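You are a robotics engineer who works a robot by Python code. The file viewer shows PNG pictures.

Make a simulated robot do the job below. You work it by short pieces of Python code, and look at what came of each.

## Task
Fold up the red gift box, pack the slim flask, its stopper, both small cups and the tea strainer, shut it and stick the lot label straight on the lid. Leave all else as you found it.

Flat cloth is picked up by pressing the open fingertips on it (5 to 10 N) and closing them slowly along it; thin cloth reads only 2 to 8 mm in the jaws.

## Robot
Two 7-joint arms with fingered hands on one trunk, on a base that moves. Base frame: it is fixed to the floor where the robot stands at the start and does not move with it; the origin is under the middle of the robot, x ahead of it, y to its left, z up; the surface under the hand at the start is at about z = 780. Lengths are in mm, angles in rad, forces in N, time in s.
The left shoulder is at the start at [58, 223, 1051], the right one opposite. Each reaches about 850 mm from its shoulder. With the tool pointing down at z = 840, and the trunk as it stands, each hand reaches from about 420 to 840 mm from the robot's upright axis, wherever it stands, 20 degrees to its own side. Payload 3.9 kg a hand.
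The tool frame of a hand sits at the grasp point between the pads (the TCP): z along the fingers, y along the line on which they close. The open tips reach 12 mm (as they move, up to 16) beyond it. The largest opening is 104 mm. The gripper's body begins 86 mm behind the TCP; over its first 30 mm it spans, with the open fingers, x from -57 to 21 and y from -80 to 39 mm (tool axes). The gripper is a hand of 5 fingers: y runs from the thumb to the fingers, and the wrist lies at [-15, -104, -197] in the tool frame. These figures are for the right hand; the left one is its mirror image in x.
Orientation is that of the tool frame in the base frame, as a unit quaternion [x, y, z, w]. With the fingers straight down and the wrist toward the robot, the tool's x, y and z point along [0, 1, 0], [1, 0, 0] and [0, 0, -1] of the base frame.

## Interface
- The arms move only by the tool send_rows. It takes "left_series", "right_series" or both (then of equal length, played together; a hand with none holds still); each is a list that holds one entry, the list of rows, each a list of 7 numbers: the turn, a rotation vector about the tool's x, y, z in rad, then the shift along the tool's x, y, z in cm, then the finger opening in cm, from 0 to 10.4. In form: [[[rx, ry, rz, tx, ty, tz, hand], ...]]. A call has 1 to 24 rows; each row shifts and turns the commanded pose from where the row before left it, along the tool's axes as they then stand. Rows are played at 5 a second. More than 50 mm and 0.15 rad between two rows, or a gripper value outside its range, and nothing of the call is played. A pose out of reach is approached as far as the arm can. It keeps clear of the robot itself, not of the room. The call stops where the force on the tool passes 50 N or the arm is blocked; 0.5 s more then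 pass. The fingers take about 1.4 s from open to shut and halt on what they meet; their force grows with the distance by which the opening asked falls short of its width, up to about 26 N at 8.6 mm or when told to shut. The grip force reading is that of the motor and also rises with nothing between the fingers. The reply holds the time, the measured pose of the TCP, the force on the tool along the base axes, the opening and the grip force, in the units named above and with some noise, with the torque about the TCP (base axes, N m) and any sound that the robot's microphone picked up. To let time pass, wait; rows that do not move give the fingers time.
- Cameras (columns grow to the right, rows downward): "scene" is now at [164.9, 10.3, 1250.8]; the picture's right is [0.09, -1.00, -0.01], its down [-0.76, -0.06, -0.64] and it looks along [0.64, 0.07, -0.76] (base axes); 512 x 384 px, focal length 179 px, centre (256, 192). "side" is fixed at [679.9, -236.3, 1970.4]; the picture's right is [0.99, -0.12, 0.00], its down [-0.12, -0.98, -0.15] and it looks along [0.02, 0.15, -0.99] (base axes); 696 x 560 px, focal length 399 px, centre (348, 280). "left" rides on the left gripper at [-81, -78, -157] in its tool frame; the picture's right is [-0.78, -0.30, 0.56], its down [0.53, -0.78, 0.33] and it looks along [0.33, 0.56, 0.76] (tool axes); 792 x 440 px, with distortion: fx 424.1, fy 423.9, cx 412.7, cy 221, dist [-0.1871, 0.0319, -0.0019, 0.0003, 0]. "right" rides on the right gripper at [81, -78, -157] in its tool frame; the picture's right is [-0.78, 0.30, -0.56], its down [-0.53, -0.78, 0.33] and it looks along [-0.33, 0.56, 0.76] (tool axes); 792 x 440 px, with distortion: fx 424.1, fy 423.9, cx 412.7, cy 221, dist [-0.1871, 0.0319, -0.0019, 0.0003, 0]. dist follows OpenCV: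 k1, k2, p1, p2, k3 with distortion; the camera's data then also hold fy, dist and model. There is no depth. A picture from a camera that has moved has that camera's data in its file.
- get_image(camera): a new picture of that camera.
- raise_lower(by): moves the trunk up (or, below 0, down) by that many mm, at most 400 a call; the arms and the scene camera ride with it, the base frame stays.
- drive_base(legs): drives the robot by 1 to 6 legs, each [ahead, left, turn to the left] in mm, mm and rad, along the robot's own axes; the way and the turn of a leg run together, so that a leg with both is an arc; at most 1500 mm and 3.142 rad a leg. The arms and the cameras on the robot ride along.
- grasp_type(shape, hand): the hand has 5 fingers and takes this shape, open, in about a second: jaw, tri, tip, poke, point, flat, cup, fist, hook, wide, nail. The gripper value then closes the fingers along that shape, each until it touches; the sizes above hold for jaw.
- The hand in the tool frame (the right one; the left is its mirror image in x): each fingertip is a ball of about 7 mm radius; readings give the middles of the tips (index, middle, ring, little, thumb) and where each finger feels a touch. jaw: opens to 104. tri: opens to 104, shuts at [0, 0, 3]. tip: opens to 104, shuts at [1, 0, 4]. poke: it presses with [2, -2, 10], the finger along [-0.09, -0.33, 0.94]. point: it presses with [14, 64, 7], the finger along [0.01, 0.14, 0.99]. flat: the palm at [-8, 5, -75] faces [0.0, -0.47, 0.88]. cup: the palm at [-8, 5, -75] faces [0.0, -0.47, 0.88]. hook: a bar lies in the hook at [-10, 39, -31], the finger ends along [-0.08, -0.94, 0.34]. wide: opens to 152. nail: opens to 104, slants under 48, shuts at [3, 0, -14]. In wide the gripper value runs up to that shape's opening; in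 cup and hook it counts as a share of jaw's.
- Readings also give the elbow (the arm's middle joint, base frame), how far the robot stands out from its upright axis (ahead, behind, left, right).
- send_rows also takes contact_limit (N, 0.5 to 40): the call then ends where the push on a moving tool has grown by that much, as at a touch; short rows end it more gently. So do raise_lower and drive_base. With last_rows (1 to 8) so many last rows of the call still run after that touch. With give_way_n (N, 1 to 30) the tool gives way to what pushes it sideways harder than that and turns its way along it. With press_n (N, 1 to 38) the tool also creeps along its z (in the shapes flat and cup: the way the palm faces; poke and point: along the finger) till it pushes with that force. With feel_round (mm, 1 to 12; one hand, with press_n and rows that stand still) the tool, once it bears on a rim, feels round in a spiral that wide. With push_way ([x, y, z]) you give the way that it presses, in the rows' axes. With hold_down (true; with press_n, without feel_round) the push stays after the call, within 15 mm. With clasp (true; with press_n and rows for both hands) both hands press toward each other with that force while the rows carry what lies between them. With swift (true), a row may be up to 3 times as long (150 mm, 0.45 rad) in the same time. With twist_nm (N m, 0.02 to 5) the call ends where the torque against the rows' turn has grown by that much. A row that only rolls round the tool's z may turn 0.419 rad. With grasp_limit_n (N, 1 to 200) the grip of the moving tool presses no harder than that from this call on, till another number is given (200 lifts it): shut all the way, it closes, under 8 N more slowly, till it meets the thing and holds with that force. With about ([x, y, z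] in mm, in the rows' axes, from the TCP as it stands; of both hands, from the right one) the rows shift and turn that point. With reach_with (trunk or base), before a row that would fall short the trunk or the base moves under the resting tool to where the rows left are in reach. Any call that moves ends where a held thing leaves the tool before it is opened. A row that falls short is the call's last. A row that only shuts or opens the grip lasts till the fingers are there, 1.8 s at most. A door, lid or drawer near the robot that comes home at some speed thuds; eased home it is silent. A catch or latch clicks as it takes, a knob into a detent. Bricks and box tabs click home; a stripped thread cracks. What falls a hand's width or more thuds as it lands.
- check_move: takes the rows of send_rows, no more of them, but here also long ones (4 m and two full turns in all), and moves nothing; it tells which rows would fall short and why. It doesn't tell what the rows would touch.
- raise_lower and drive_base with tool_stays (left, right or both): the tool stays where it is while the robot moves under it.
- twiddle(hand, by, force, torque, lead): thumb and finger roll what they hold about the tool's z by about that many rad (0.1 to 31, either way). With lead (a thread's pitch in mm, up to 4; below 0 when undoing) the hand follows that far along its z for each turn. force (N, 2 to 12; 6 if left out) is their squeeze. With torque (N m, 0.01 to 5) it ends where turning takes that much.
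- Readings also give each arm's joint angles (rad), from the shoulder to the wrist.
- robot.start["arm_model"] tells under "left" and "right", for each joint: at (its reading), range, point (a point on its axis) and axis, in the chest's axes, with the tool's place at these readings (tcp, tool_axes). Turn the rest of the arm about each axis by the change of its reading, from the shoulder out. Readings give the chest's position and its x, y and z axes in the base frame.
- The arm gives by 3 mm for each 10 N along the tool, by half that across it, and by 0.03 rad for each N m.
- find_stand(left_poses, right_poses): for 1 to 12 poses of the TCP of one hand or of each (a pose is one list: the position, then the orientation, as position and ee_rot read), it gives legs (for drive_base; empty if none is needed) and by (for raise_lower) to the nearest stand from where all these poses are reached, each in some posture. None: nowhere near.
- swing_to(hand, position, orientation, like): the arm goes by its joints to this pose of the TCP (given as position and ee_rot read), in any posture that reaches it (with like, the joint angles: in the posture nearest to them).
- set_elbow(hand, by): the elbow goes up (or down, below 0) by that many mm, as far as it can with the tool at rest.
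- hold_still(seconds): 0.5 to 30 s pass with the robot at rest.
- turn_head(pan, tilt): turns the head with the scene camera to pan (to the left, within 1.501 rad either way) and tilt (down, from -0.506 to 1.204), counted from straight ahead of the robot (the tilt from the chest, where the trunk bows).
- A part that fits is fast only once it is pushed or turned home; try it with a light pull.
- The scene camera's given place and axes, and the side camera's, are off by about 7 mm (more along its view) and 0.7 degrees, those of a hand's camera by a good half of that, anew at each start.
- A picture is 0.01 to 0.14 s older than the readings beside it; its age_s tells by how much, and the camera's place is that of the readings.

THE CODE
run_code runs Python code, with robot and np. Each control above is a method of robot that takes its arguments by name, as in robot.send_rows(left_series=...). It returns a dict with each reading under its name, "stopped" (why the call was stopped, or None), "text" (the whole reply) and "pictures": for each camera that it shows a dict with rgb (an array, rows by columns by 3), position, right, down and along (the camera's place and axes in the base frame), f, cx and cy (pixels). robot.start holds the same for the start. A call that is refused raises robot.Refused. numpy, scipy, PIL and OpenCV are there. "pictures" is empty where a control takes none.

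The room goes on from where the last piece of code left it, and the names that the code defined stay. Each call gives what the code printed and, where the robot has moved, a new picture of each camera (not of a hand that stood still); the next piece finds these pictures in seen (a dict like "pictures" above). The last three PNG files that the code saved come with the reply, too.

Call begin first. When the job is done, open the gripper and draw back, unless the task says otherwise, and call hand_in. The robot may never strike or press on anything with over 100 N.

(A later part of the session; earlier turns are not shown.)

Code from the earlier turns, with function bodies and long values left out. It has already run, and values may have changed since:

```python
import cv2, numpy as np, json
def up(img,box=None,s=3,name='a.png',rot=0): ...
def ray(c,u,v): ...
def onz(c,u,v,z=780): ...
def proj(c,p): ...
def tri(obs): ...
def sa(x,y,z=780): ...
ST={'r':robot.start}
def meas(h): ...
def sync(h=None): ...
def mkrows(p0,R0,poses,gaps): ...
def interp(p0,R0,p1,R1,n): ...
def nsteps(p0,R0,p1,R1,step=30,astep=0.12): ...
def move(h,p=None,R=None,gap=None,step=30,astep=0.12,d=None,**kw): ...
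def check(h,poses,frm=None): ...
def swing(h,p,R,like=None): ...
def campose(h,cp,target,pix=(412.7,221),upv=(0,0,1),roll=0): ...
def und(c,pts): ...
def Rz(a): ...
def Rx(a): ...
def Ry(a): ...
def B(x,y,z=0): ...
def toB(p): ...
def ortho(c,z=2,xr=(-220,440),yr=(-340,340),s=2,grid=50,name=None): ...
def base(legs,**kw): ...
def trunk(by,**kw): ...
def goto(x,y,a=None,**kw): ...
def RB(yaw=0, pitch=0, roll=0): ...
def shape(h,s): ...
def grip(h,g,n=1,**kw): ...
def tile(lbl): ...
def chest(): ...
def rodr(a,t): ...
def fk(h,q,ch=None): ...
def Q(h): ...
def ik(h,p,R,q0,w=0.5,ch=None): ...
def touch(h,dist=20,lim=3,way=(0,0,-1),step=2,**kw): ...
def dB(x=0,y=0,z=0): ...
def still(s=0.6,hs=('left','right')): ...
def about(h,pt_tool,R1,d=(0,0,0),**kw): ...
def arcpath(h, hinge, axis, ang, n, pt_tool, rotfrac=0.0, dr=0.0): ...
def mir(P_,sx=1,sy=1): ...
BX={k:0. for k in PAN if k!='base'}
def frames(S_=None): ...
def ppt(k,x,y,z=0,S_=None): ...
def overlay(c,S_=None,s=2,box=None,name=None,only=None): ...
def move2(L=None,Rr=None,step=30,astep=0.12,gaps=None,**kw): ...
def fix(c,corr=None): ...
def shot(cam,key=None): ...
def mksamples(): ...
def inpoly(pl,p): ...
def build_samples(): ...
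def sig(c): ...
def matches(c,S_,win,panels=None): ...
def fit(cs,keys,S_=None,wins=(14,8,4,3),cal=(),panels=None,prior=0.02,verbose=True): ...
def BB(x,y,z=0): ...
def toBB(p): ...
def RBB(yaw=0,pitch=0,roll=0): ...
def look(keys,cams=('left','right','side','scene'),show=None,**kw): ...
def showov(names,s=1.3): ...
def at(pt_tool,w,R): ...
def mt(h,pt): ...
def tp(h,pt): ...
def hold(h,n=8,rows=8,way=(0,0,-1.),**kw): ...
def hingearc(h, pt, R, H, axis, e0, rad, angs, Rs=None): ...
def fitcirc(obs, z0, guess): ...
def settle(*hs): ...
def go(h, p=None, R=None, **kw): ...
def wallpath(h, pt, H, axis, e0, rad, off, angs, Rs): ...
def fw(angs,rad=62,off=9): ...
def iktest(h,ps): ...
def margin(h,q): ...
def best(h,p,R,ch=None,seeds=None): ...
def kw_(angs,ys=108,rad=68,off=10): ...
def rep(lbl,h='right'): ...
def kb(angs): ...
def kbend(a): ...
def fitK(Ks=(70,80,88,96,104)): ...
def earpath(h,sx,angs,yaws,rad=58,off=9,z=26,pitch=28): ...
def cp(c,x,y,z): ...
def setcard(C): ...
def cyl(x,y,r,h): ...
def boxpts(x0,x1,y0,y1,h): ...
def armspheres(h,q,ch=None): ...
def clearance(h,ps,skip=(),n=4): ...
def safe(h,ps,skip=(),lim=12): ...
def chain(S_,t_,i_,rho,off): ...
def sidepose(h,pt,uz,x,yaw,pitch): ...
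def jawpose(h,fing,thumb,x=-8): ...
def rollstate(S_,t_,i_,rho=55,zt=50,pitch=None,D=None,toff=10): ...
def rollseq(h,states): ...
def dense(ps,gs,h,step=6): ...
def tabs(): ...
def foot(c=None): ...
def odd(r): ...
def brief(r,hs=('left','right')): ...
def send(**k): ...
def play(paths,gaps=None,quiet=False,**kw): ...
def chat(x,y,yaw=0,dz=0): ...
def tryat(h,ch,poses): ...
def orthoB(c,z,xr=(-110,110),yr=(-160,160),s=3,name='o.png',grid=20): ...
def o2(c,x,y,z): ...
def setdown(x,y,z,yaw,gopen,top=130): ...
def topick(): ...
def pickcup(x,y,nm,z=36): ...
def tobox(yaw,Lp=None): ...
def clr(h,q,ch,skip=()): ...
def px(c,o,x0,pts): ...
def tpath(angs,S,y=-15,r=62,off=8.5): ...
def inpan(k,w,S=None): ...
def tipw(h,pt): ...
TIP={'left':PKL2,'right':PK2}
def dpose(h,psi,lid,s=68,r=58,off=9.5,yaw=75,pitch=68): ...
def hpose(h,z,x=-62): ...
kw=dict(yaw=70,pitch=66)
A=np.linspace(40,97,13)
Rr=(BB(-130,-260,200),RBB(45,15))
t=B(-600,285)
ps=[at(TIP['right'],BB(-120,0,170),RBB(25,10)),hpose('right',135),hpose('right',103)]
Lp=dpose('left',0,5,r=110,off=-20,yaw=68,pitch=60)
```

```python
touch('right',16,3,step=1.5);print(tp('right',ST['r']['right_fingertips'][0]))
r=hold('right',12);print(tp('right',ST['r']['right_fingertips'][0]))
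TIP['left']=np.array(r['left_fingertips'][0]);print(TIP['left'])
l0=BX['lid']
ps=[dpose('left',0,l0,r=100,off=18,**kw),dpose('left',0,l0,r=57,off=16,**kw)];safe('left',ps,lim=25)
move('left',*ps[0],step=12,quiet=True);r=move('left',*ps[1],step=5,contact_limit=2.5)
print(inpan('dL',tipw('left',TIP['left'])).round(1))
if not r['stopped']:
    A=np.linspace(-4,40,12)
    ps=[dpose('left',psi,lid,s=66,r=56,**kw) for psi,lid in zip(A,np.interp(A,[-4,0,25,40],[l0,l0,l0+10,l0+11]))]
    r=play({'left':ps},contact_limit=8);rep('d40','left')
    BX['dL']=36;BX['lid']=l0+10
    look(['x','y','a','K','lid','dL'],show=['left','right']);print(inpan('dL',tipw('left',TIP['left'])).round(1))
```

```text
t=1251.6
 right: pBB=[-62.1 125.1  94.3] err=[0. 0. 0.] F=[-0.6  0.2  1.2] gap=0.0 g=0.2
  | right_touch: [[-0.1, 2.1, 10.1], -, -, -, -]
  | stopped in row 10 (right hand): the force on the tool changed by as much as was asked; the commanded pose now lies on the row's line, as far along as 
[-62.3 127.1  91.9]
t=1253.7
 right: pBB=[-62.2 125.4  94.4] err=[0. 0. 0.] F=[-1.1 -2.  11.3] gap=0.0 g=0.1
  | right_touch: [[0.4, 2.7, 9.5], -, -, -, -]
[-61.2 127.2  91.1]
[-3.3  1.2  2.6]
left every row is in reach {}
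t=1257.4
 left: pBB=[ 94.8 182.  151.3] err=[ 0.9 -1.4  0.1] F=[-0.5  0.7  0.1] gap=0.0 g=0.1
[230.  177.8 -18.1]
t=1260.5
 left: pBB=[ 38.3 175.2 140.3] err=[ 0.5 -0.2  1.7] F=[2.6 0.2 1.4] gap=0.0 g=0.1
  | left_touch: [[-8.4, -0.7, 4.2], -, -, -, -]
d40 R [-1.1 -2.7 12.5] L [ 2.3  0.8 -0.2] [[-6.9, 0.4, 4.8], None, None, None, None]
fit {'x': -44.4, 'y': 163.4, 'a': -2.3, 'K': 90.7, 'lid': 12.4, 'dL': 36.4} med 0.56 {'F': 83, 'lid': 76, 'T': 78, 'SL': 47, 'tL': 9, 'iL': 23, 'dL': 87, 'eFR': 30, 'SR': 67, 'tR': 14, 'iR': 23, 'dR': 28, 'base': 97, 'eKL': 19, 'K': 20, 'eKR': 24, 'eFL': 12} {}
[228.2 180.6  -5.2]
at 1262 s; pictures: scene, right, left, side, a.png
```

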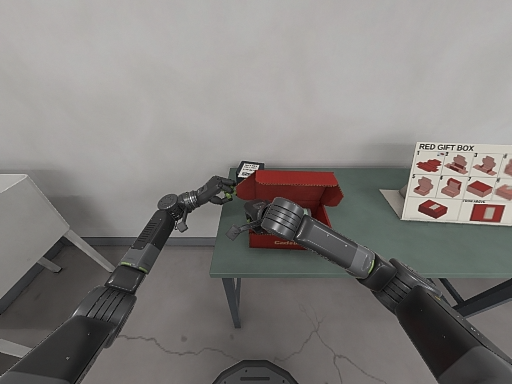

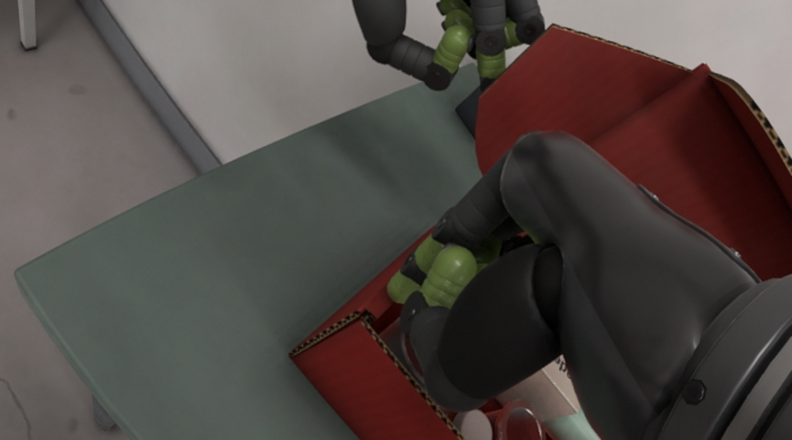

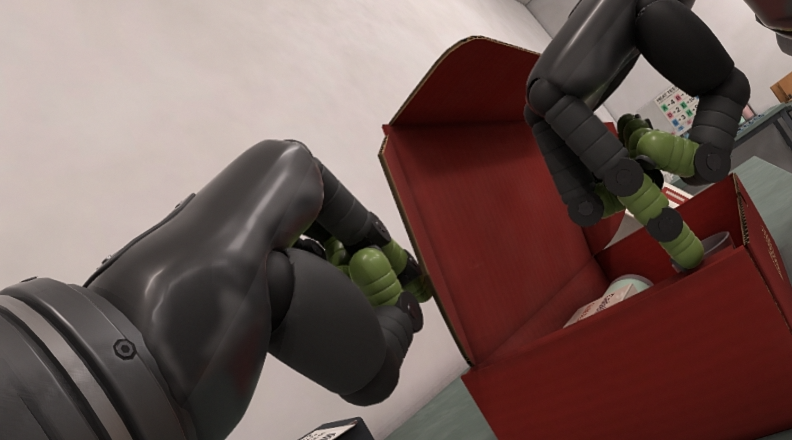

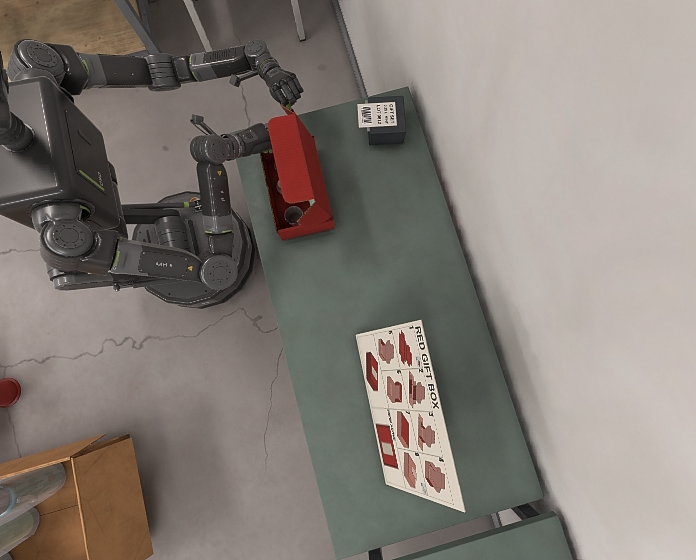

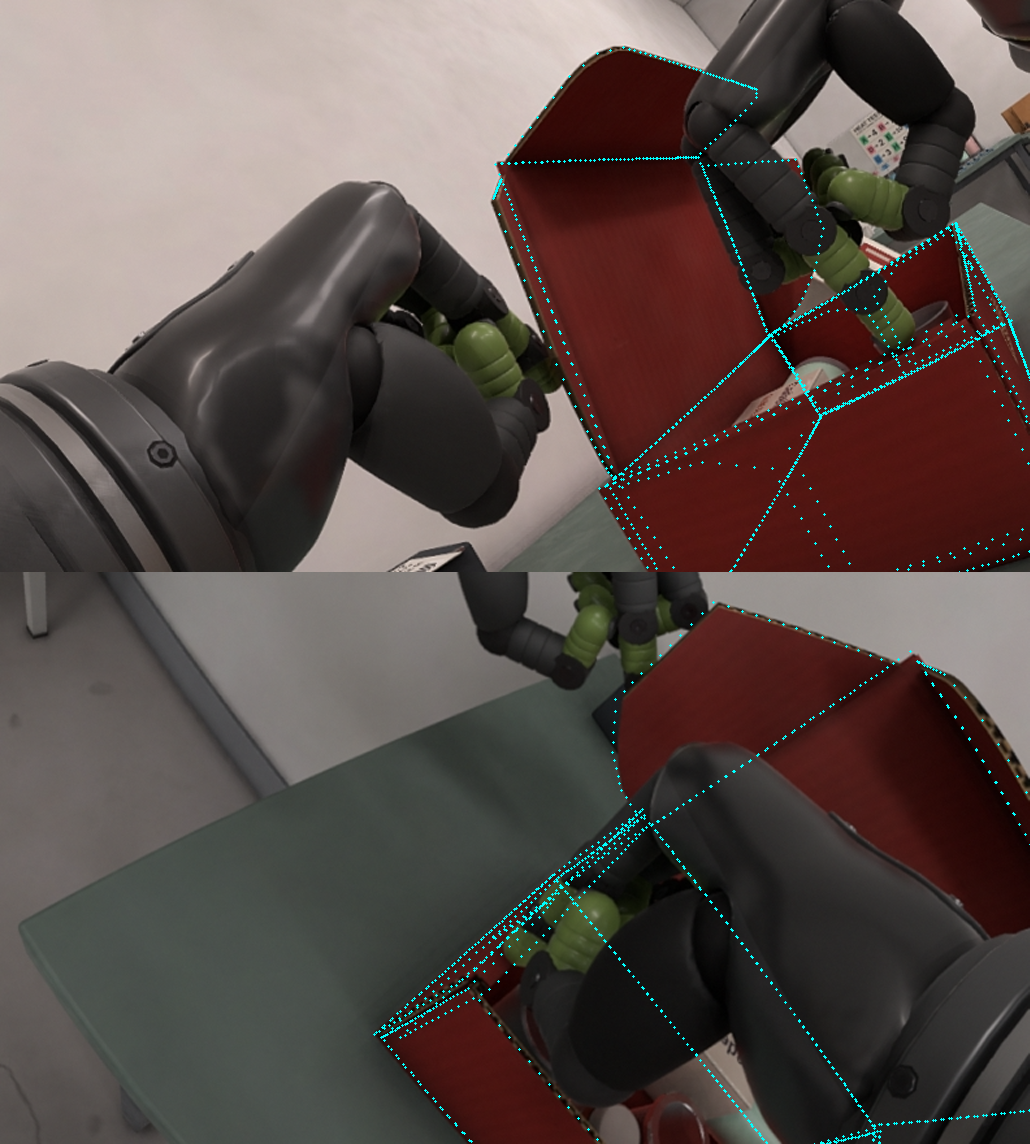

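```python
A=np.linspace(41,94.5,12)
ps=[dpose('left',psi,lid,s=s,r=56,off=6.5,**kw) for psi,lid,s in zip(A,np.interp(A,[40,70,95],[12.4,9,5]),np.interp(A,[40,97],[66,75]))]
r=play({'left':ps},contact_limit=8);rep('d97','left')
BX['dL']=98;BX['lid']=5
look(['x','y','a','K','lid','dL']);print(inpan('dL',tipw('left',TIP['left'])).round(1))
ps=[dpose('left',psi,5,s=75,r=58,off=10,**kw) for psi in np.linspace(92,52,6)]
play({'left':ps},quiet=True);move('left',d=dB(-15,50,20),step=15,quiet=True)
sync('right');move('right',d=(0,0,30),step=8,quiet=True)
ps=[at(TIP['right'],BB(-130,40,170),RBB(25,10)),(BB(-130,-150,200),RBB(50,25))];safe('right',ps)
for p_ in ps: move('right',*p_,quiet=True)
Lp=(BB(-80,380,200),RBB(-55,25));safe('left',[Lp]);move('left',*Lp,quiet=True)
t=B(-620,180);goto(t[0],t[1])
shape('left','jaw');shape('right','jaw')
L=(BB(-60,270,220),RBB(-55,20));Rr=(BB(-60,-270,220),RBB(55,20));safe('left',[L]);safe('right',[Rr])
move2(L,Rr,gaps={'left':5.0,'right':5.0},quiet=True);settle()
BX['dL']=65
look(['x','y','a','F','K','lid','T','dL','dR'],show=['left','right']);print(ST['r']['left_fingertips'],ST['r']['right_fingertips'])
```

```text
t=1264.5
 left: pBB=[ 19.2 127.5 149.2] err=[ 0.2 -0.9 -1.6] F=[-0.1  2.1 -0.3] gap=0.0 g=0.1
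  | left_touch: [[-4.1, 8.1, 12.2], -, -, -, -]
d97 R [ 1.2 -0.1 12.1] L [-0.   2.4 -0.2] [[-3.7, 9.0, 12.0], None, None, None, None]
fit {'x': -44.1, 'y': 163.6, 'a': -2.7, 'K': 91.8, 'lid': 2.3, 'dL': 902.1} med 0.44 {'F': 88, 'lid': 96, 'T': 103, 'tL': 4, 'iL': 15, 'dL': 48, 'eFR': 32, 'SR': 63, 'tR': 15, 'iR': 13, 'dR': 35, 'base': 94, 'SL': 36, 'K': 7, 'eKL': 4, 'eKR': 19, 'eFL': 12} {}
[233.3 119.2 -58. ]
right every row is in reach {}
left every row is in reach {}
t=1279.8
 left: pBB=[-94.2 278.3 202.1] err=[0. 0. 0.] F=[ 0.3 -0.6 -0.9] gap=0.0 g=0.0
 right: pBB=[-147.7 -249.7  194.2] err=[0. 0. 0.] F=[ 1.   0.5 -0.2] gap=0.0 g=0.1
[-3.2, 165.0, 0.149] [546.0, 404.0, 594.0, 621.0]
left every row is in reach {}
right every row is in reach {}
fit {'x': -44.7, 'y': 163.7, 'a': -2.5, 'F': 87.6, 'K': 90.5, 'lid': 3.8, 'T': 75.2, 'dL': 66.5, 'dR': 66.7} med 0.6 {'F': 158, 'lid': 157, 'T': 131, 'eKL': 20, 'SL': 85, 'dL': 84, 'eFR': 44, 'SR': 105, 'tR': 38, 'dR': 58, 'base': 104, 'K': 17, 'eFL': 42, 'tL': 45, 'eKR': 31, 'iL': 33, 'iR': 13} {}
[[-5.6, 32.1, 3.7], [10.3, 32.5, 3.7], [27.3, 33.0, 0.3], [41.9, 35.0, -12.9], [-0.5, -33.5, 2.7]] [[5.7, 31.5, 4.9], [-11.6, 32.5, 5.1], [-26.9, 32.5, -0.1], [-42.0, 35.2, -13.0], [0.5, -32.0, 3.3]]
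at 1284 s; pictures: scene, right, left, side, a.png
```

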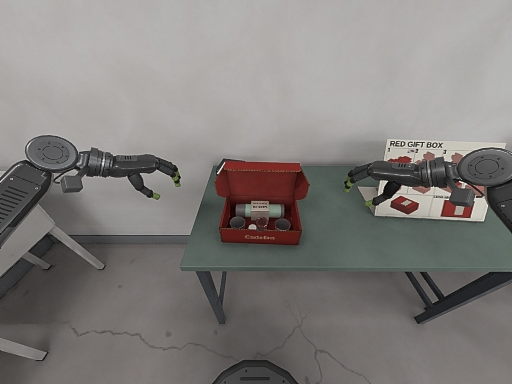

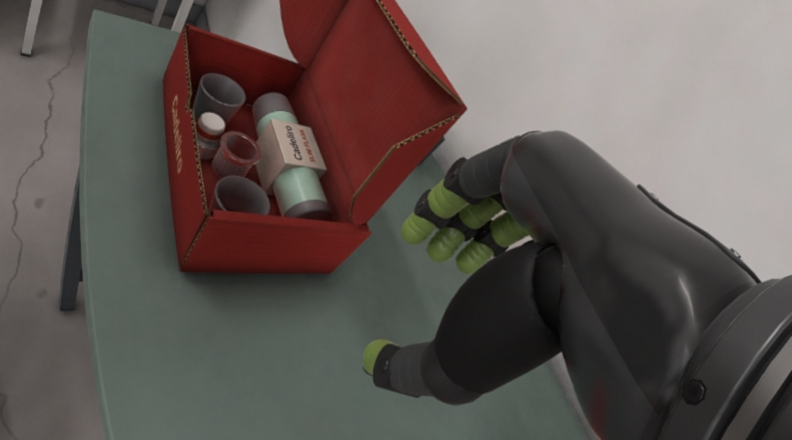

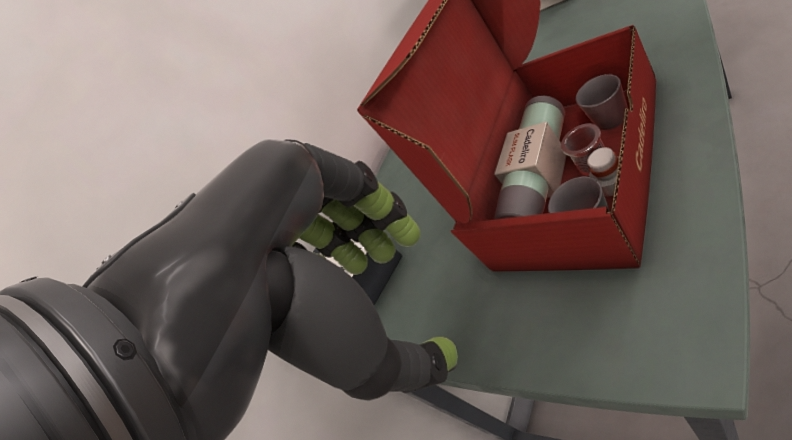

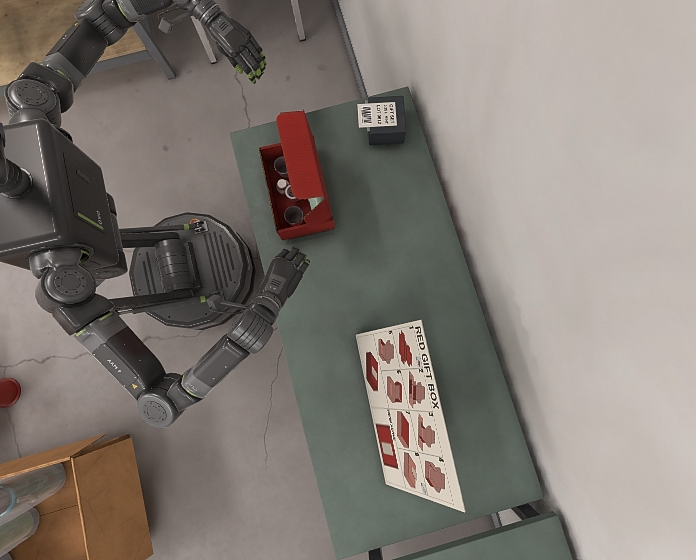

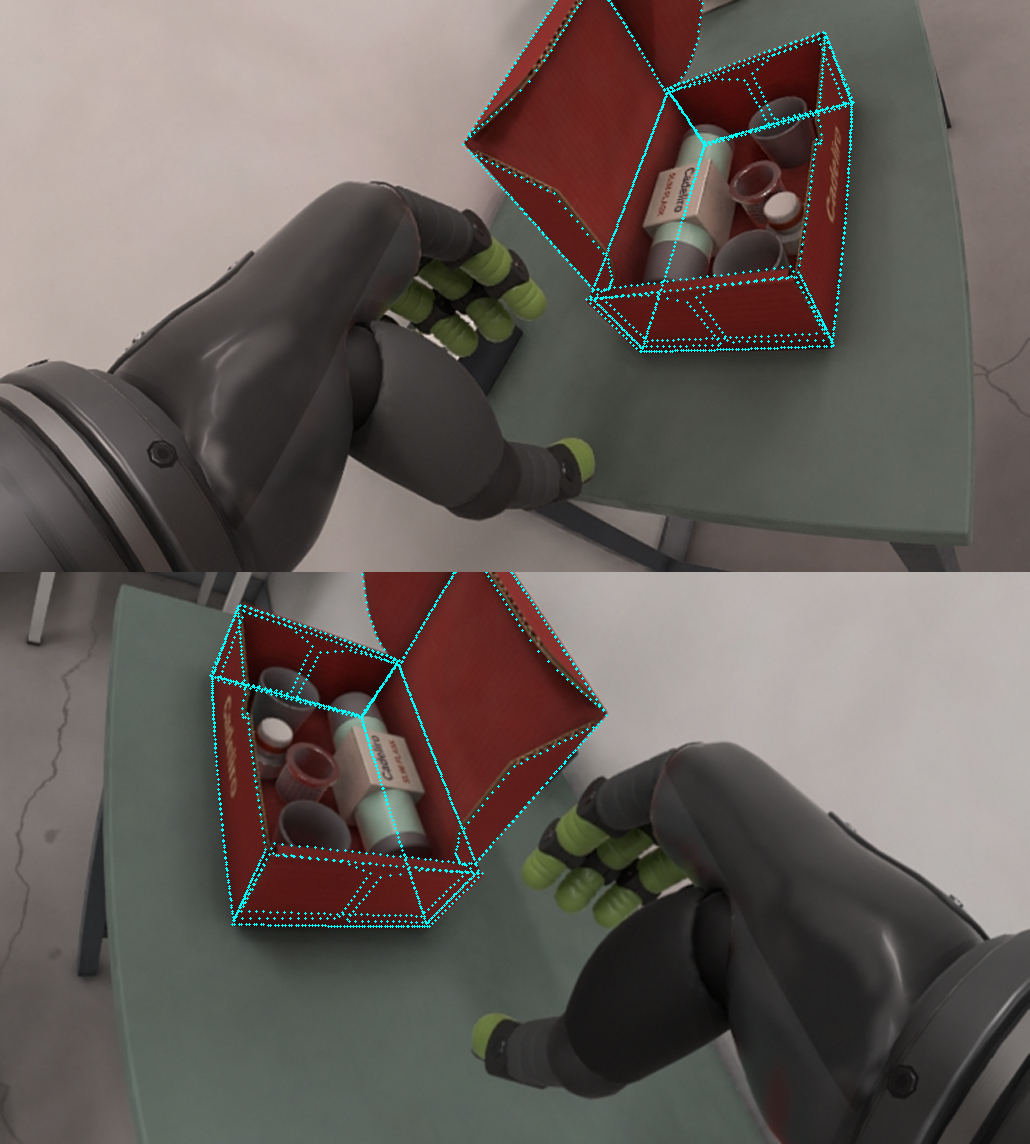

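```python
TH=np.array([0,-32.5,3.0])
def lpose(h,lid,lat,s,d=45,al=28,tau=35,S=None):
    S={**(S or BX),'lid':lid};Rl,t=frames(S)['lid'];sy=1 if h=='left' else -1
    es,ey,en=Rl.T;eb=-en;ein=-sy*ey;a,tt=np.radians([al,tau])
    y=np.cos(a)*eb+np.sin(a)*ein;w=-np.sin(a)*eb+np.cos(a)*ein;z=-np.cos(tt)*es+np.sin(tt)*w
    R=np.stack([np.cross(y,z),y,z],1)
    return at(TH,ppt('lid',162+s,sy*lat,d,S),R)
l0=BX['lid']
PP={h:[lpose(h,l0,230,124,38),lpose(h,l0,172,124,39),lpose(h,l0,126,124,43),lpose(h,25,126,112),lpose(h,50,126,104)] for h in('left','right')}
for h in PP: safe(h,PP[h],lim=20);iktest(h,PP[h])
move2(PP['left'][0],PP['right'][0],step=20,quiet=True)
move2(PP['left'][1],PP['right'][1],step=10,contact_limit=3)
for h in PP: go(h,*PP[h][1])
look(['x','y','a','lid','dL','dR'],show=['left','right'])
for h in PP: print(h,[inpan('lid',tipw(h,f)).round(1) for f in np.array(ST['r'][h+'_fingertips'])[[0,1,4]]])
```

```text
left every row is in reach {}
left [ 1.4  0.5 -0.8  0.8  1.7 -1.4 -0.2] 0.0 elbow [-302.  559.  277.] wrist [-10. 539. 358.]
left [ 1.4  0.5 -0.8  1.   1.7 -1.3 -0.1] 0.0 elbow [-296.  545.  269.] wrist [-14. 481. 358.]
left [ 1.4  0.5 -0.9  1.   1.6 -1.2  0.1] 0.0 elbow [-291.  532.  264.] wrist [-20. 435. 357.]
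left [ 1.1  0.7 -0.8  1.6  1.4 -0.9  0.1] 0.0 elbow [-351.  595.  204.] wrist [-111.  439.  303.]
left [ 0.8  0.8 -0.8  1.8  1.3 -0.4 -0.2] 0.0 elbow [-419.  624.  155.] wrist [-183.  442.  210.]
right every row is in reach {}
right [ 1.3  0.6 -0.7  1.   1.6 -1.4 -0.1] 0.0 elbow [-326. -231.  251.] wrist [ -43. -213.  358.]
right [ 1.3  0.6 -0.7  1.1  1.5 -1.3  0.1] 0.0 elbow [-316. -213.  244.] wrist [ -41. -155.  358.]
right [ 1.3  0.5 -0.7  1.2  1.5 -1.3  0.2] 0.0 elbow [-308. -198.  240.] wrist [ -43. -109.  357.]
right [ 1.   0.7 -0.6  1.7  1.3 -0.9  0.1] 0.0 elbow [-373. -248.  181.] wrist [-135. -105.  303.]
right [ 0.6  0.8 -0.6  1.9  1.1 -0.5 -0.1] 0.0 elbow [-447. -270.  134.] wrist [-207. -102.  210.]
t=1289.7
 left: pBB=[ 60.7 156.4 209.2] err=[-1.2 -1.8  1.5] F=[ 0.7 -0.6  0. ] gap=49.8 g=0.0
 right: pBB=[  63.3 -158.9  207.5] err=[ 1.3 -0.7 -0.2] F=[ 0.3 -0.5 -0.2] gap=48.9 g=0.0
Traceback (most recent call last):
  File "code139", line 14, in <module>
    look(['x','y','a','lid','dL','dR'],show=['left','right'])
    ~~~~^^^^^^^^^^^^^^^^^^^^^^^^^^^^^^^^^^^^^^^^^^^^^^^^^^^^^
  File "code26", line 6, in look
    cs=[shot(k) for k in cams];s,_=fit(cs,keys,**kw);BX.update(s)
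                                   ~~~^^^^^^^^^^^^^^
  File "code24", line 75, in fit
    s,q=unpack(x);M=[matches(fix(c,q[c['name']]),s,w if 'dist' in c else max(2,w/2.5),panels) for c in cs]
                     ~~~~~~~^^^^^^^^^^^^^^^^^^^^^^^^^^^^^^^^^^^^^^^^^^^^^^^^^^^^^^^^^^^^^^^^^
  File "code24", line 48, in matches
    L_=np.c_[s[:,:2],np.full(len(s),z)];W=L_@R.T+t
                     ~~~~~~~^^^^^^^^^^
ValueError: could not broadcast input array from shape (3,) into shape (144,)
at 1292 s; pictures: scene, right, left, side
```

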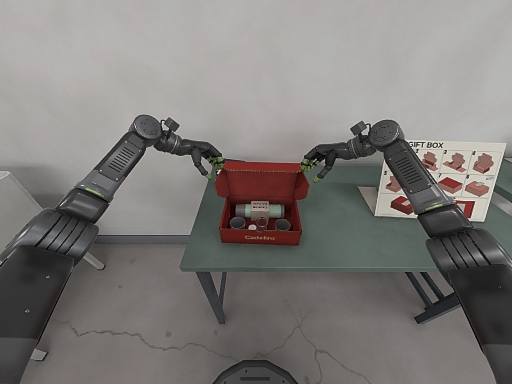

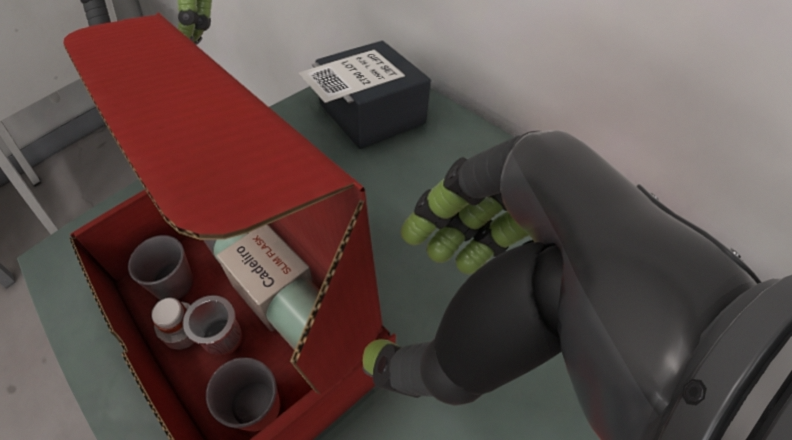

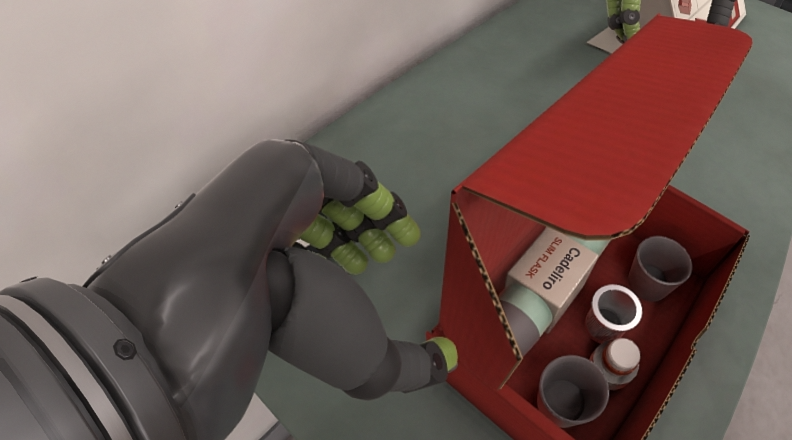

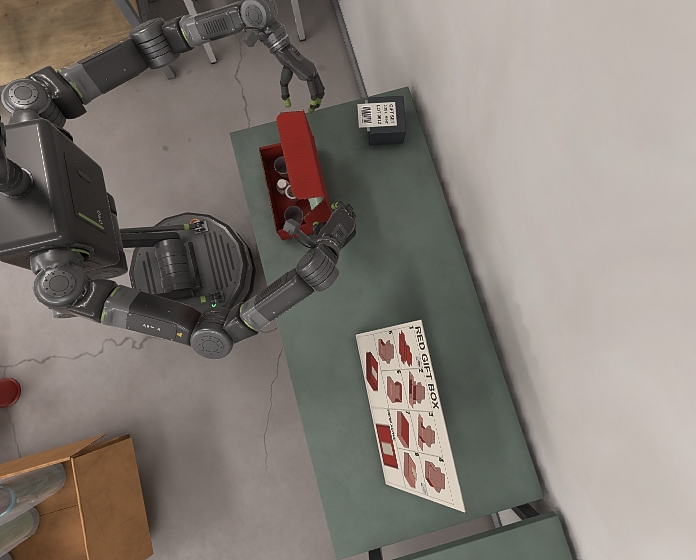

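```python
TH=1.3;THB=np.array([0,-32.5,3.0])
def lpose(h,lid,lat,s,d=45,al=28,tau=35,S=None):
    S={**(S or BX),'lid':lid};Rl,t=frames(S)['lid'];sy=1 if h=='left' else -1
    es,ey,en=Rl.T;eb=-en;ein=-sy*ey;a,tt=np.radians([al,tau])
    y=np.cos(a)*eb+np.sin(a)*ein;w=-np.sin(a)*eb+np.cos(a)*ein;z=-np.cos(tt)*es+np.sin(tt)*w
    R=np.stack([np.cross(y,z),y,z],1)
    return at(THB,ppt('lid',162+s,sy*lat,d,S),R)
def tips():
    for h in ('left','right'): print(h,[(inpan('lid',tipw(h,f))-[162,0,0]).round(1).tolist() for f in np.array(ST['r'][h+'_fingertips'])[[0,1,4]]])
look(['x','y','a','lid','dL','dR']);tips()
l0=BX['lid']
P2={h:[lpose(h,l0,lat,124,d) for lat,d in zip(np.linspace(166,126.5,10),np.linspace(39,43,10))] for h in('left','right')}
play(P2,contact_limit=7);rep('in')
BX['dL']=BX['dR']=94
look(['x','y','a','lid','dL','dR'],show=['left','right'],prior=0.1);tips()
```

```text
fit {'x': -43.9, 'y': 164.4, 'a': -2.6, 'lid': 4.3, 'dL': 68.4, 'dR': 65.9} med 0.57 {'F': 117, 'lid': 127, 'T': 171, 'dL': 55, 'SR': 63, 'tR': 33, 'base': 54, 'K': 11, 'SL': 68, 'tL': 40, 'dR': 48, 'eFL': 34, 'eKL': 18, 'iL': 34, 'eFR': 35, 'iR': 8, 'eKR': 6} {}
left [[126.1, 135.8, -16.1], [116.9, 147.1, -22.5], [124.6, 170.9, 39.5]]
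right [[125.4, -138.6, -15.5], [115.3, -150.6, -23.0], [124.2, -173.3, 38.0]]
t=1294.9
 left: pBB=[ 55.6 112.9 205.8] err=[-1.1  0.2 -1.4] F=[0.4 2.1 1.3] gap=50.6 g=0.1
 right: pBB=[  57.  -113.5  208. ] err=[ 0.3 -0.8  0.8] F=[ 0.1 -2.2  0.1] gap=49.0 g=0.1
  | left_touch: [-, -, -, -, [-4.0, -30.6, 5.7]]
  | right_touch: [-, -, -, -, [3.6, -30.0, 5.8]]
in R [-0.2 -2.3 -0.7] L [-0.3  2.   0.1] [None, None, None, None, [4.8, -29.6, 6.5]]
fit {'x': -44.1, 'y': 164.5, 'a': -2.6, 'lid': 3.0, 'dL': 93.2, 'dR': 94.0} med 0.66 {'lid': 127, 'T': 167, 'dL': 39, 'eFR': 33, 'SR': 64, 'tR': 37, 'dR': 44, 'base': 54, 'F': 113, 'SL': 72, 'tL': 46, 'K': 13, 'eFL': 34, 'eKL': 19, 'iL': 36, 'iR': 8, 'eKR': 9} {}
left [[125.5, 92.0, -8.0], [116.6, 103.3, -14.6], [121.5, 126.9, 46.8]]
right [[126.5, -92.4, -8.5], [116.5, -104.3, -16.1], [123.5, -128.4, 45.8]]
at 1296 s; pictures: scene, right, left, side, a.png
```

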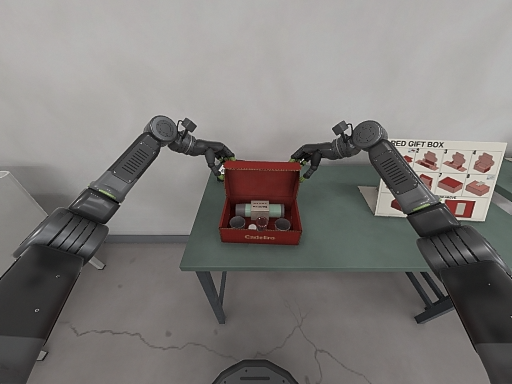

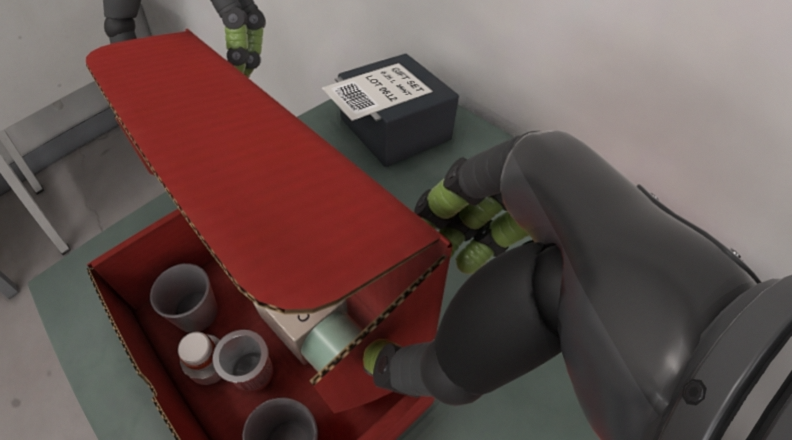

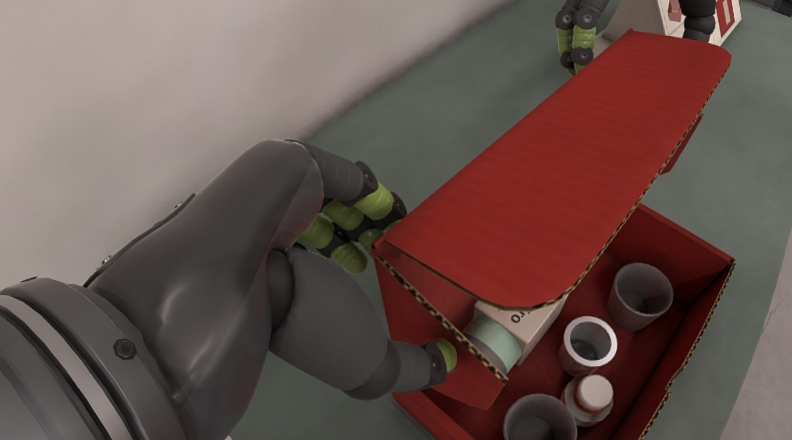

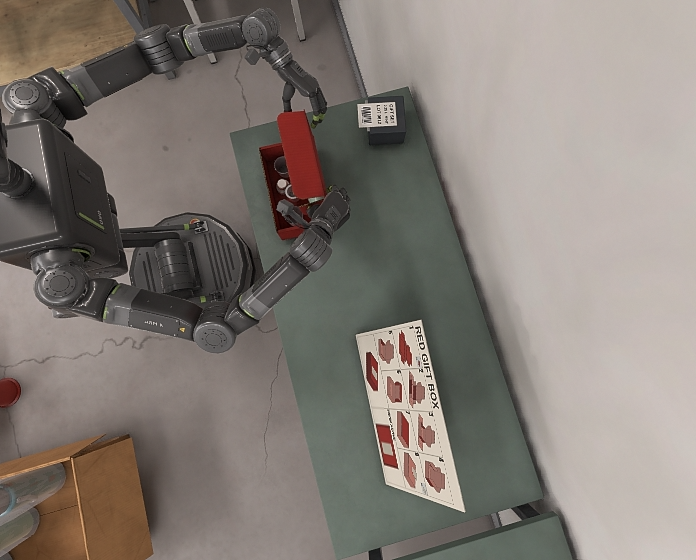

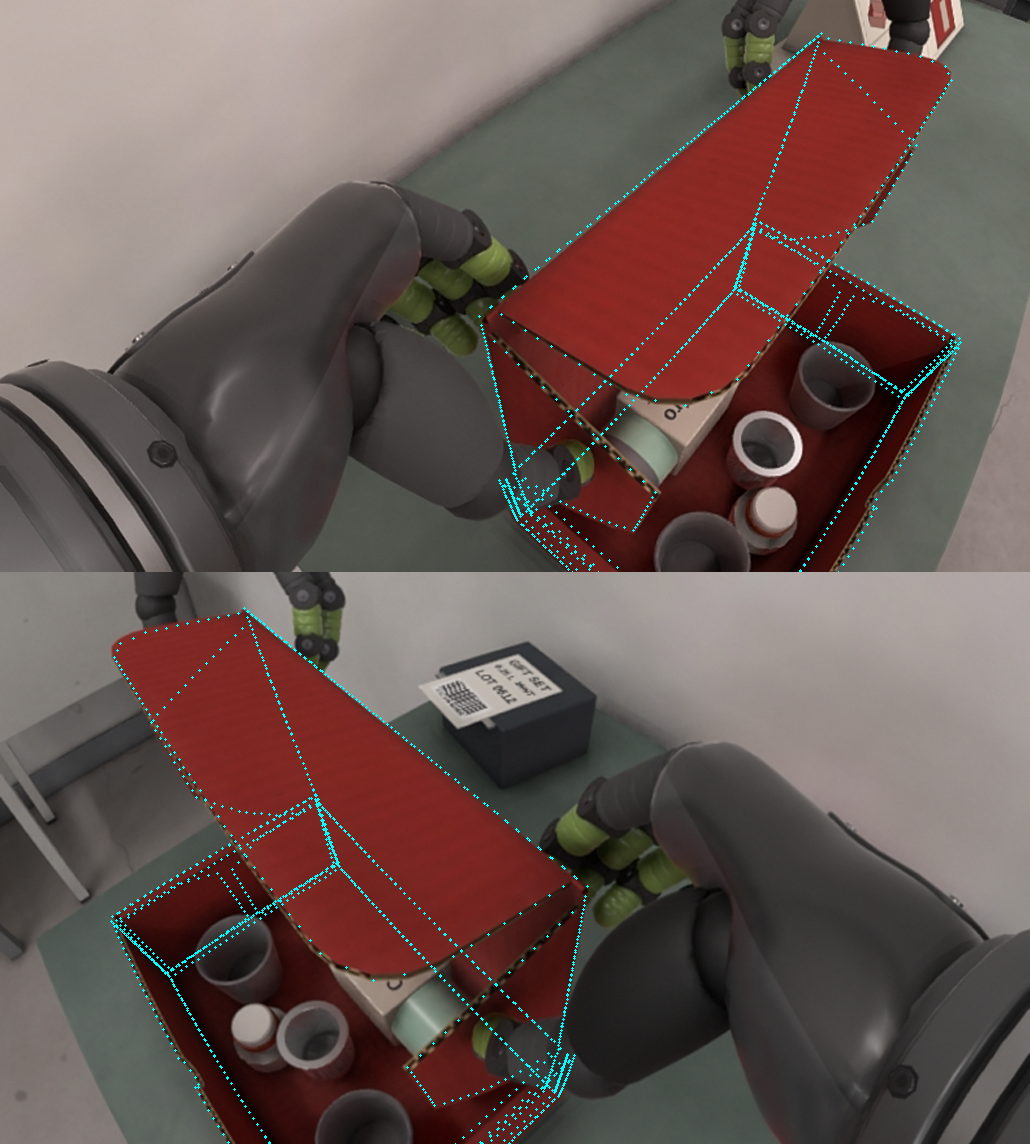

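```python
S2=dict(BX)
A=np.linspace(4.5,31,14)
P3={h:[lpose(h,a,125.5,np.interp(a,[4,31],[124,110]),44,S=S2) for a in A] for h in('left','right')}
r=play(P3,contact_limit=8);rep('30')
BX['lid']=29
look(['x','y','a','K','lid','dL','dR'],show=['left','right'],prior=0.1);tips()
```

```text
t=1299.3
 left: pBB=[  9.6 111.8 171. ] err=[-0.1  0.   0.4] F=[1.4 0.4 2.2] gap=50.4 g=0.0
 right: pBB=[   9.5 -113.8  172.1] err=[-0.2 -2.1  1.5] F=[ 0.9 -1.5  0.9] gap=50.3 g=0.1
  | left_touch: [[-8.6, 27.5, 4.9], -, -, -, [-4.0, -30.3, 6.1]]
  | right_touch: [[9.1, 26.7, 4.9], -, -, -, [4.9, -29.6, 6.4]]
30 R [ 0.5 -1.8  1. ] L [0.3 0.9 1.4] [[8.0, 26.5, 5.4], None, None, None, [5.3, -28.3, 7.1]]
fit {'x': -43.9, 'y': 163.1, 'a': -2.7, 'K': 91.7, 'lid': 27.0, 'dL': 89.7, 'dR': 94.5} med 0.59 {'F': 135, 'lid': 83, 'T': 134, 'dL': 36, 'eFR': 25, 'SR': 72, 'tR': 31, 'dR': 26, 'base': 82, 'K': 19, 'eFL': 34, 'SL': 61, 'tL': 27, 'eKL': 16, 'iL': 17, 'eKR': 21, 'iR': 13} {}
left [[112.6, 92.4, -6.1], [103.9, 103.8, -12.9], [107.3, 126.9, 48.8]]
right [[114.0, -90.8, -7.4], [103.3, -102.9, -14.5], [108.1, -125.5, 48.0]]
at 1300 s; pictures: scene, right, left, side, a.png
```

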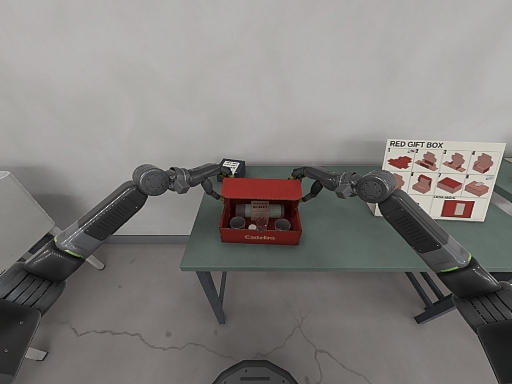

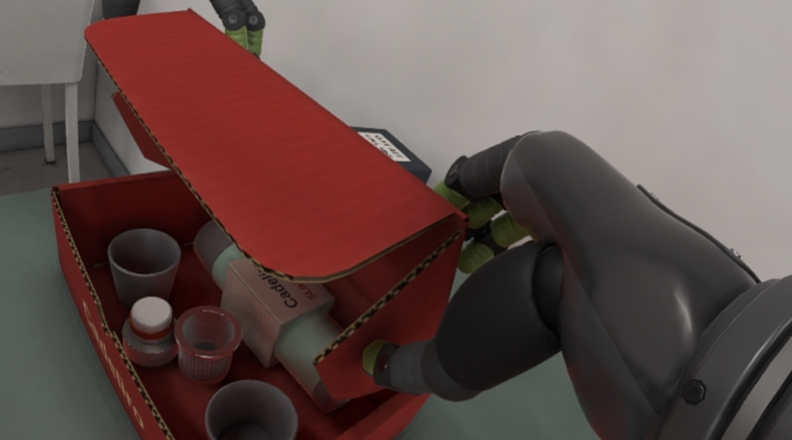

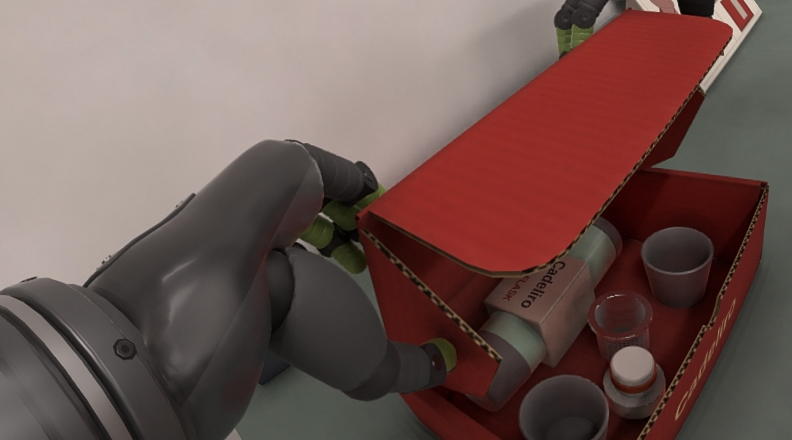

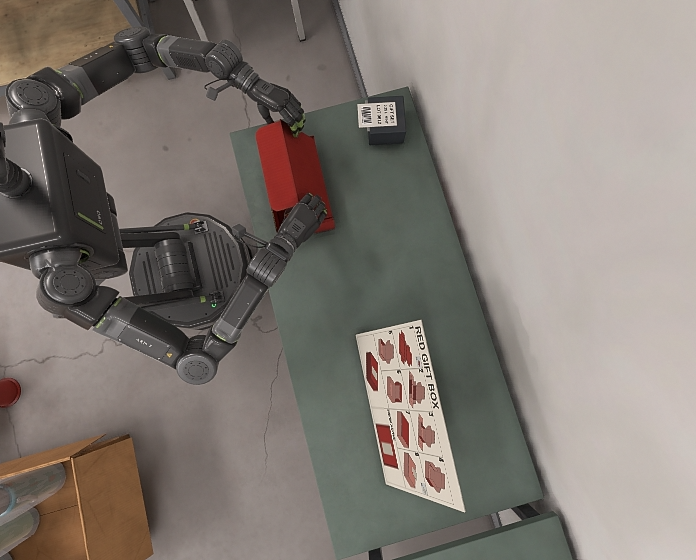

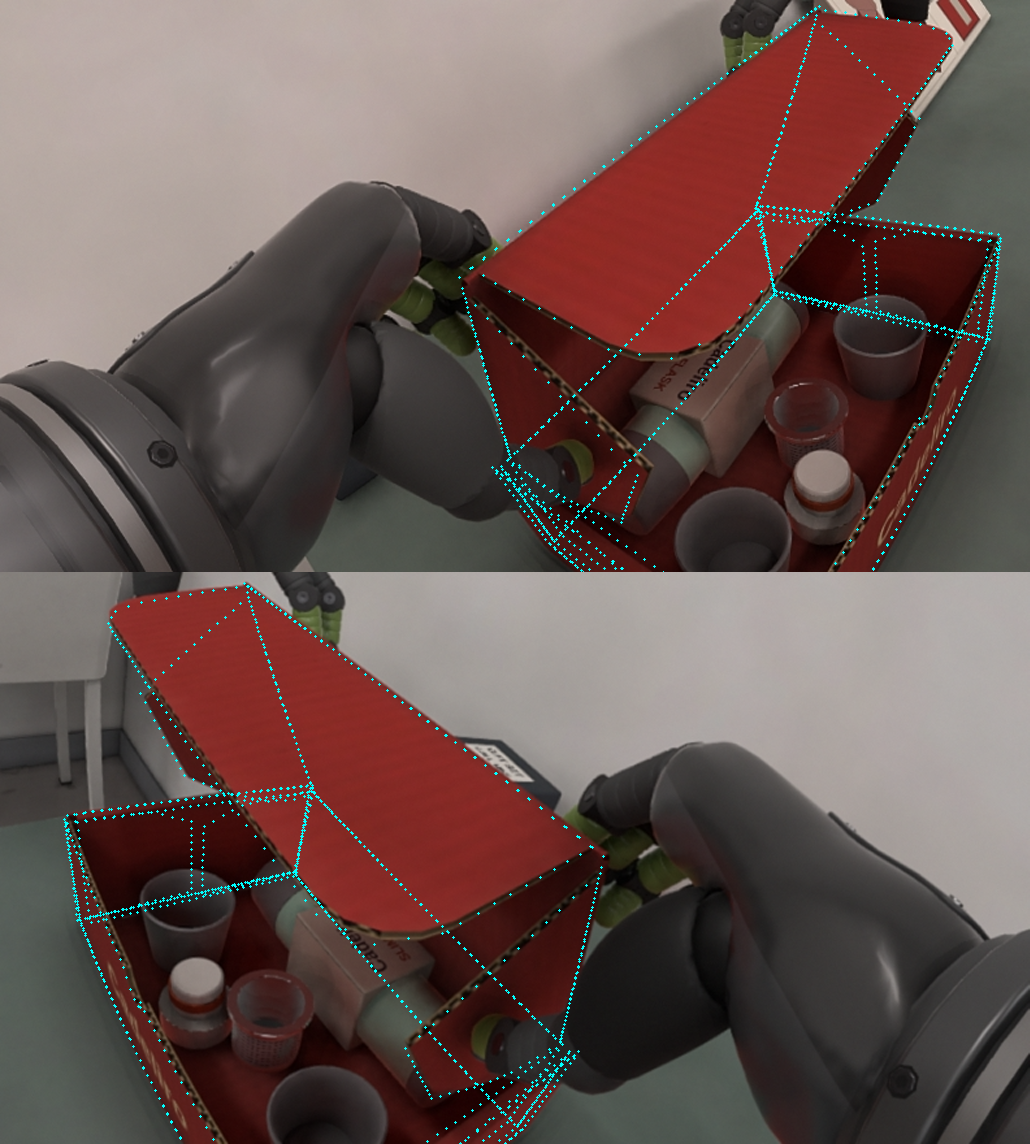

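```python
A=np.linspace(33,53,11)
P4={h:[lpose(h,a,125.5,np.interp(a,[31,53],[110,108]),44,S=S2) for a in A] for h in('left','right')}
r=play(P4,contact_limit=8);rep('52')
BX['lid']=50;BX['dL']=BX['dR']=94
look(['x','y','a','K','lid','T'],show=['left','right'],prior=0.1);tips()
```

```text
t=1303.0
 left: pBB=[-17.9 112.8 136.7] err=[-0.7 -0.3  0.4] F=[-0.4  1.   1.4] gap=50.0 g=0.1
 right: pBB=[ -16.5 -112.1  138.1] err=[ 0.  -1.7  1.8] F=[ 0.3 -1.7  0.6] gap=49.3 g=0.0
  | left_touch: [[-9.1, 27.3, 6.2], -, -, -, [-5.1, -28.7, 6.6]]
  | right_touch: [[8.1, 26.8, 6.0], -, -, -, [3.6, -29.2, 6.0]]
52 R [-0.6 -1.1  0.3] L [ 1.5 -0.4  1.9] [None, None, None, None, [4.6, -29.4, 7.1]]
fit {'x': -43.9, 'y': 163.6, 'a': -2.4, 'K': 92.4, 'lid': 48.4, 'T': 75.3} med 0.5 {'F': 82, 'lid': 131, 'T': 130, 'SL': 51, 'dL': 40, 'eFR': 24, 'SR': 62, 'tR': 13, 'iR': 13, 'base': 72, 'eFL': 24, 'tL': 23, 'dR': 19, 'K': 51, 'eKL': 14, 'iL': 18, 'eKR': 19} {}
left [[107.0, 93.3, -6.9], [98.9, 103.9, -14.2], [102.4, 127.3, 47.4]]
right [[110.0, -91.3, -8.5], [99.3, -103.4, -15.5], [104.2, -126.2, 46.5]]
at 1304 s; pictures: scene, right, left, side, a.png
```

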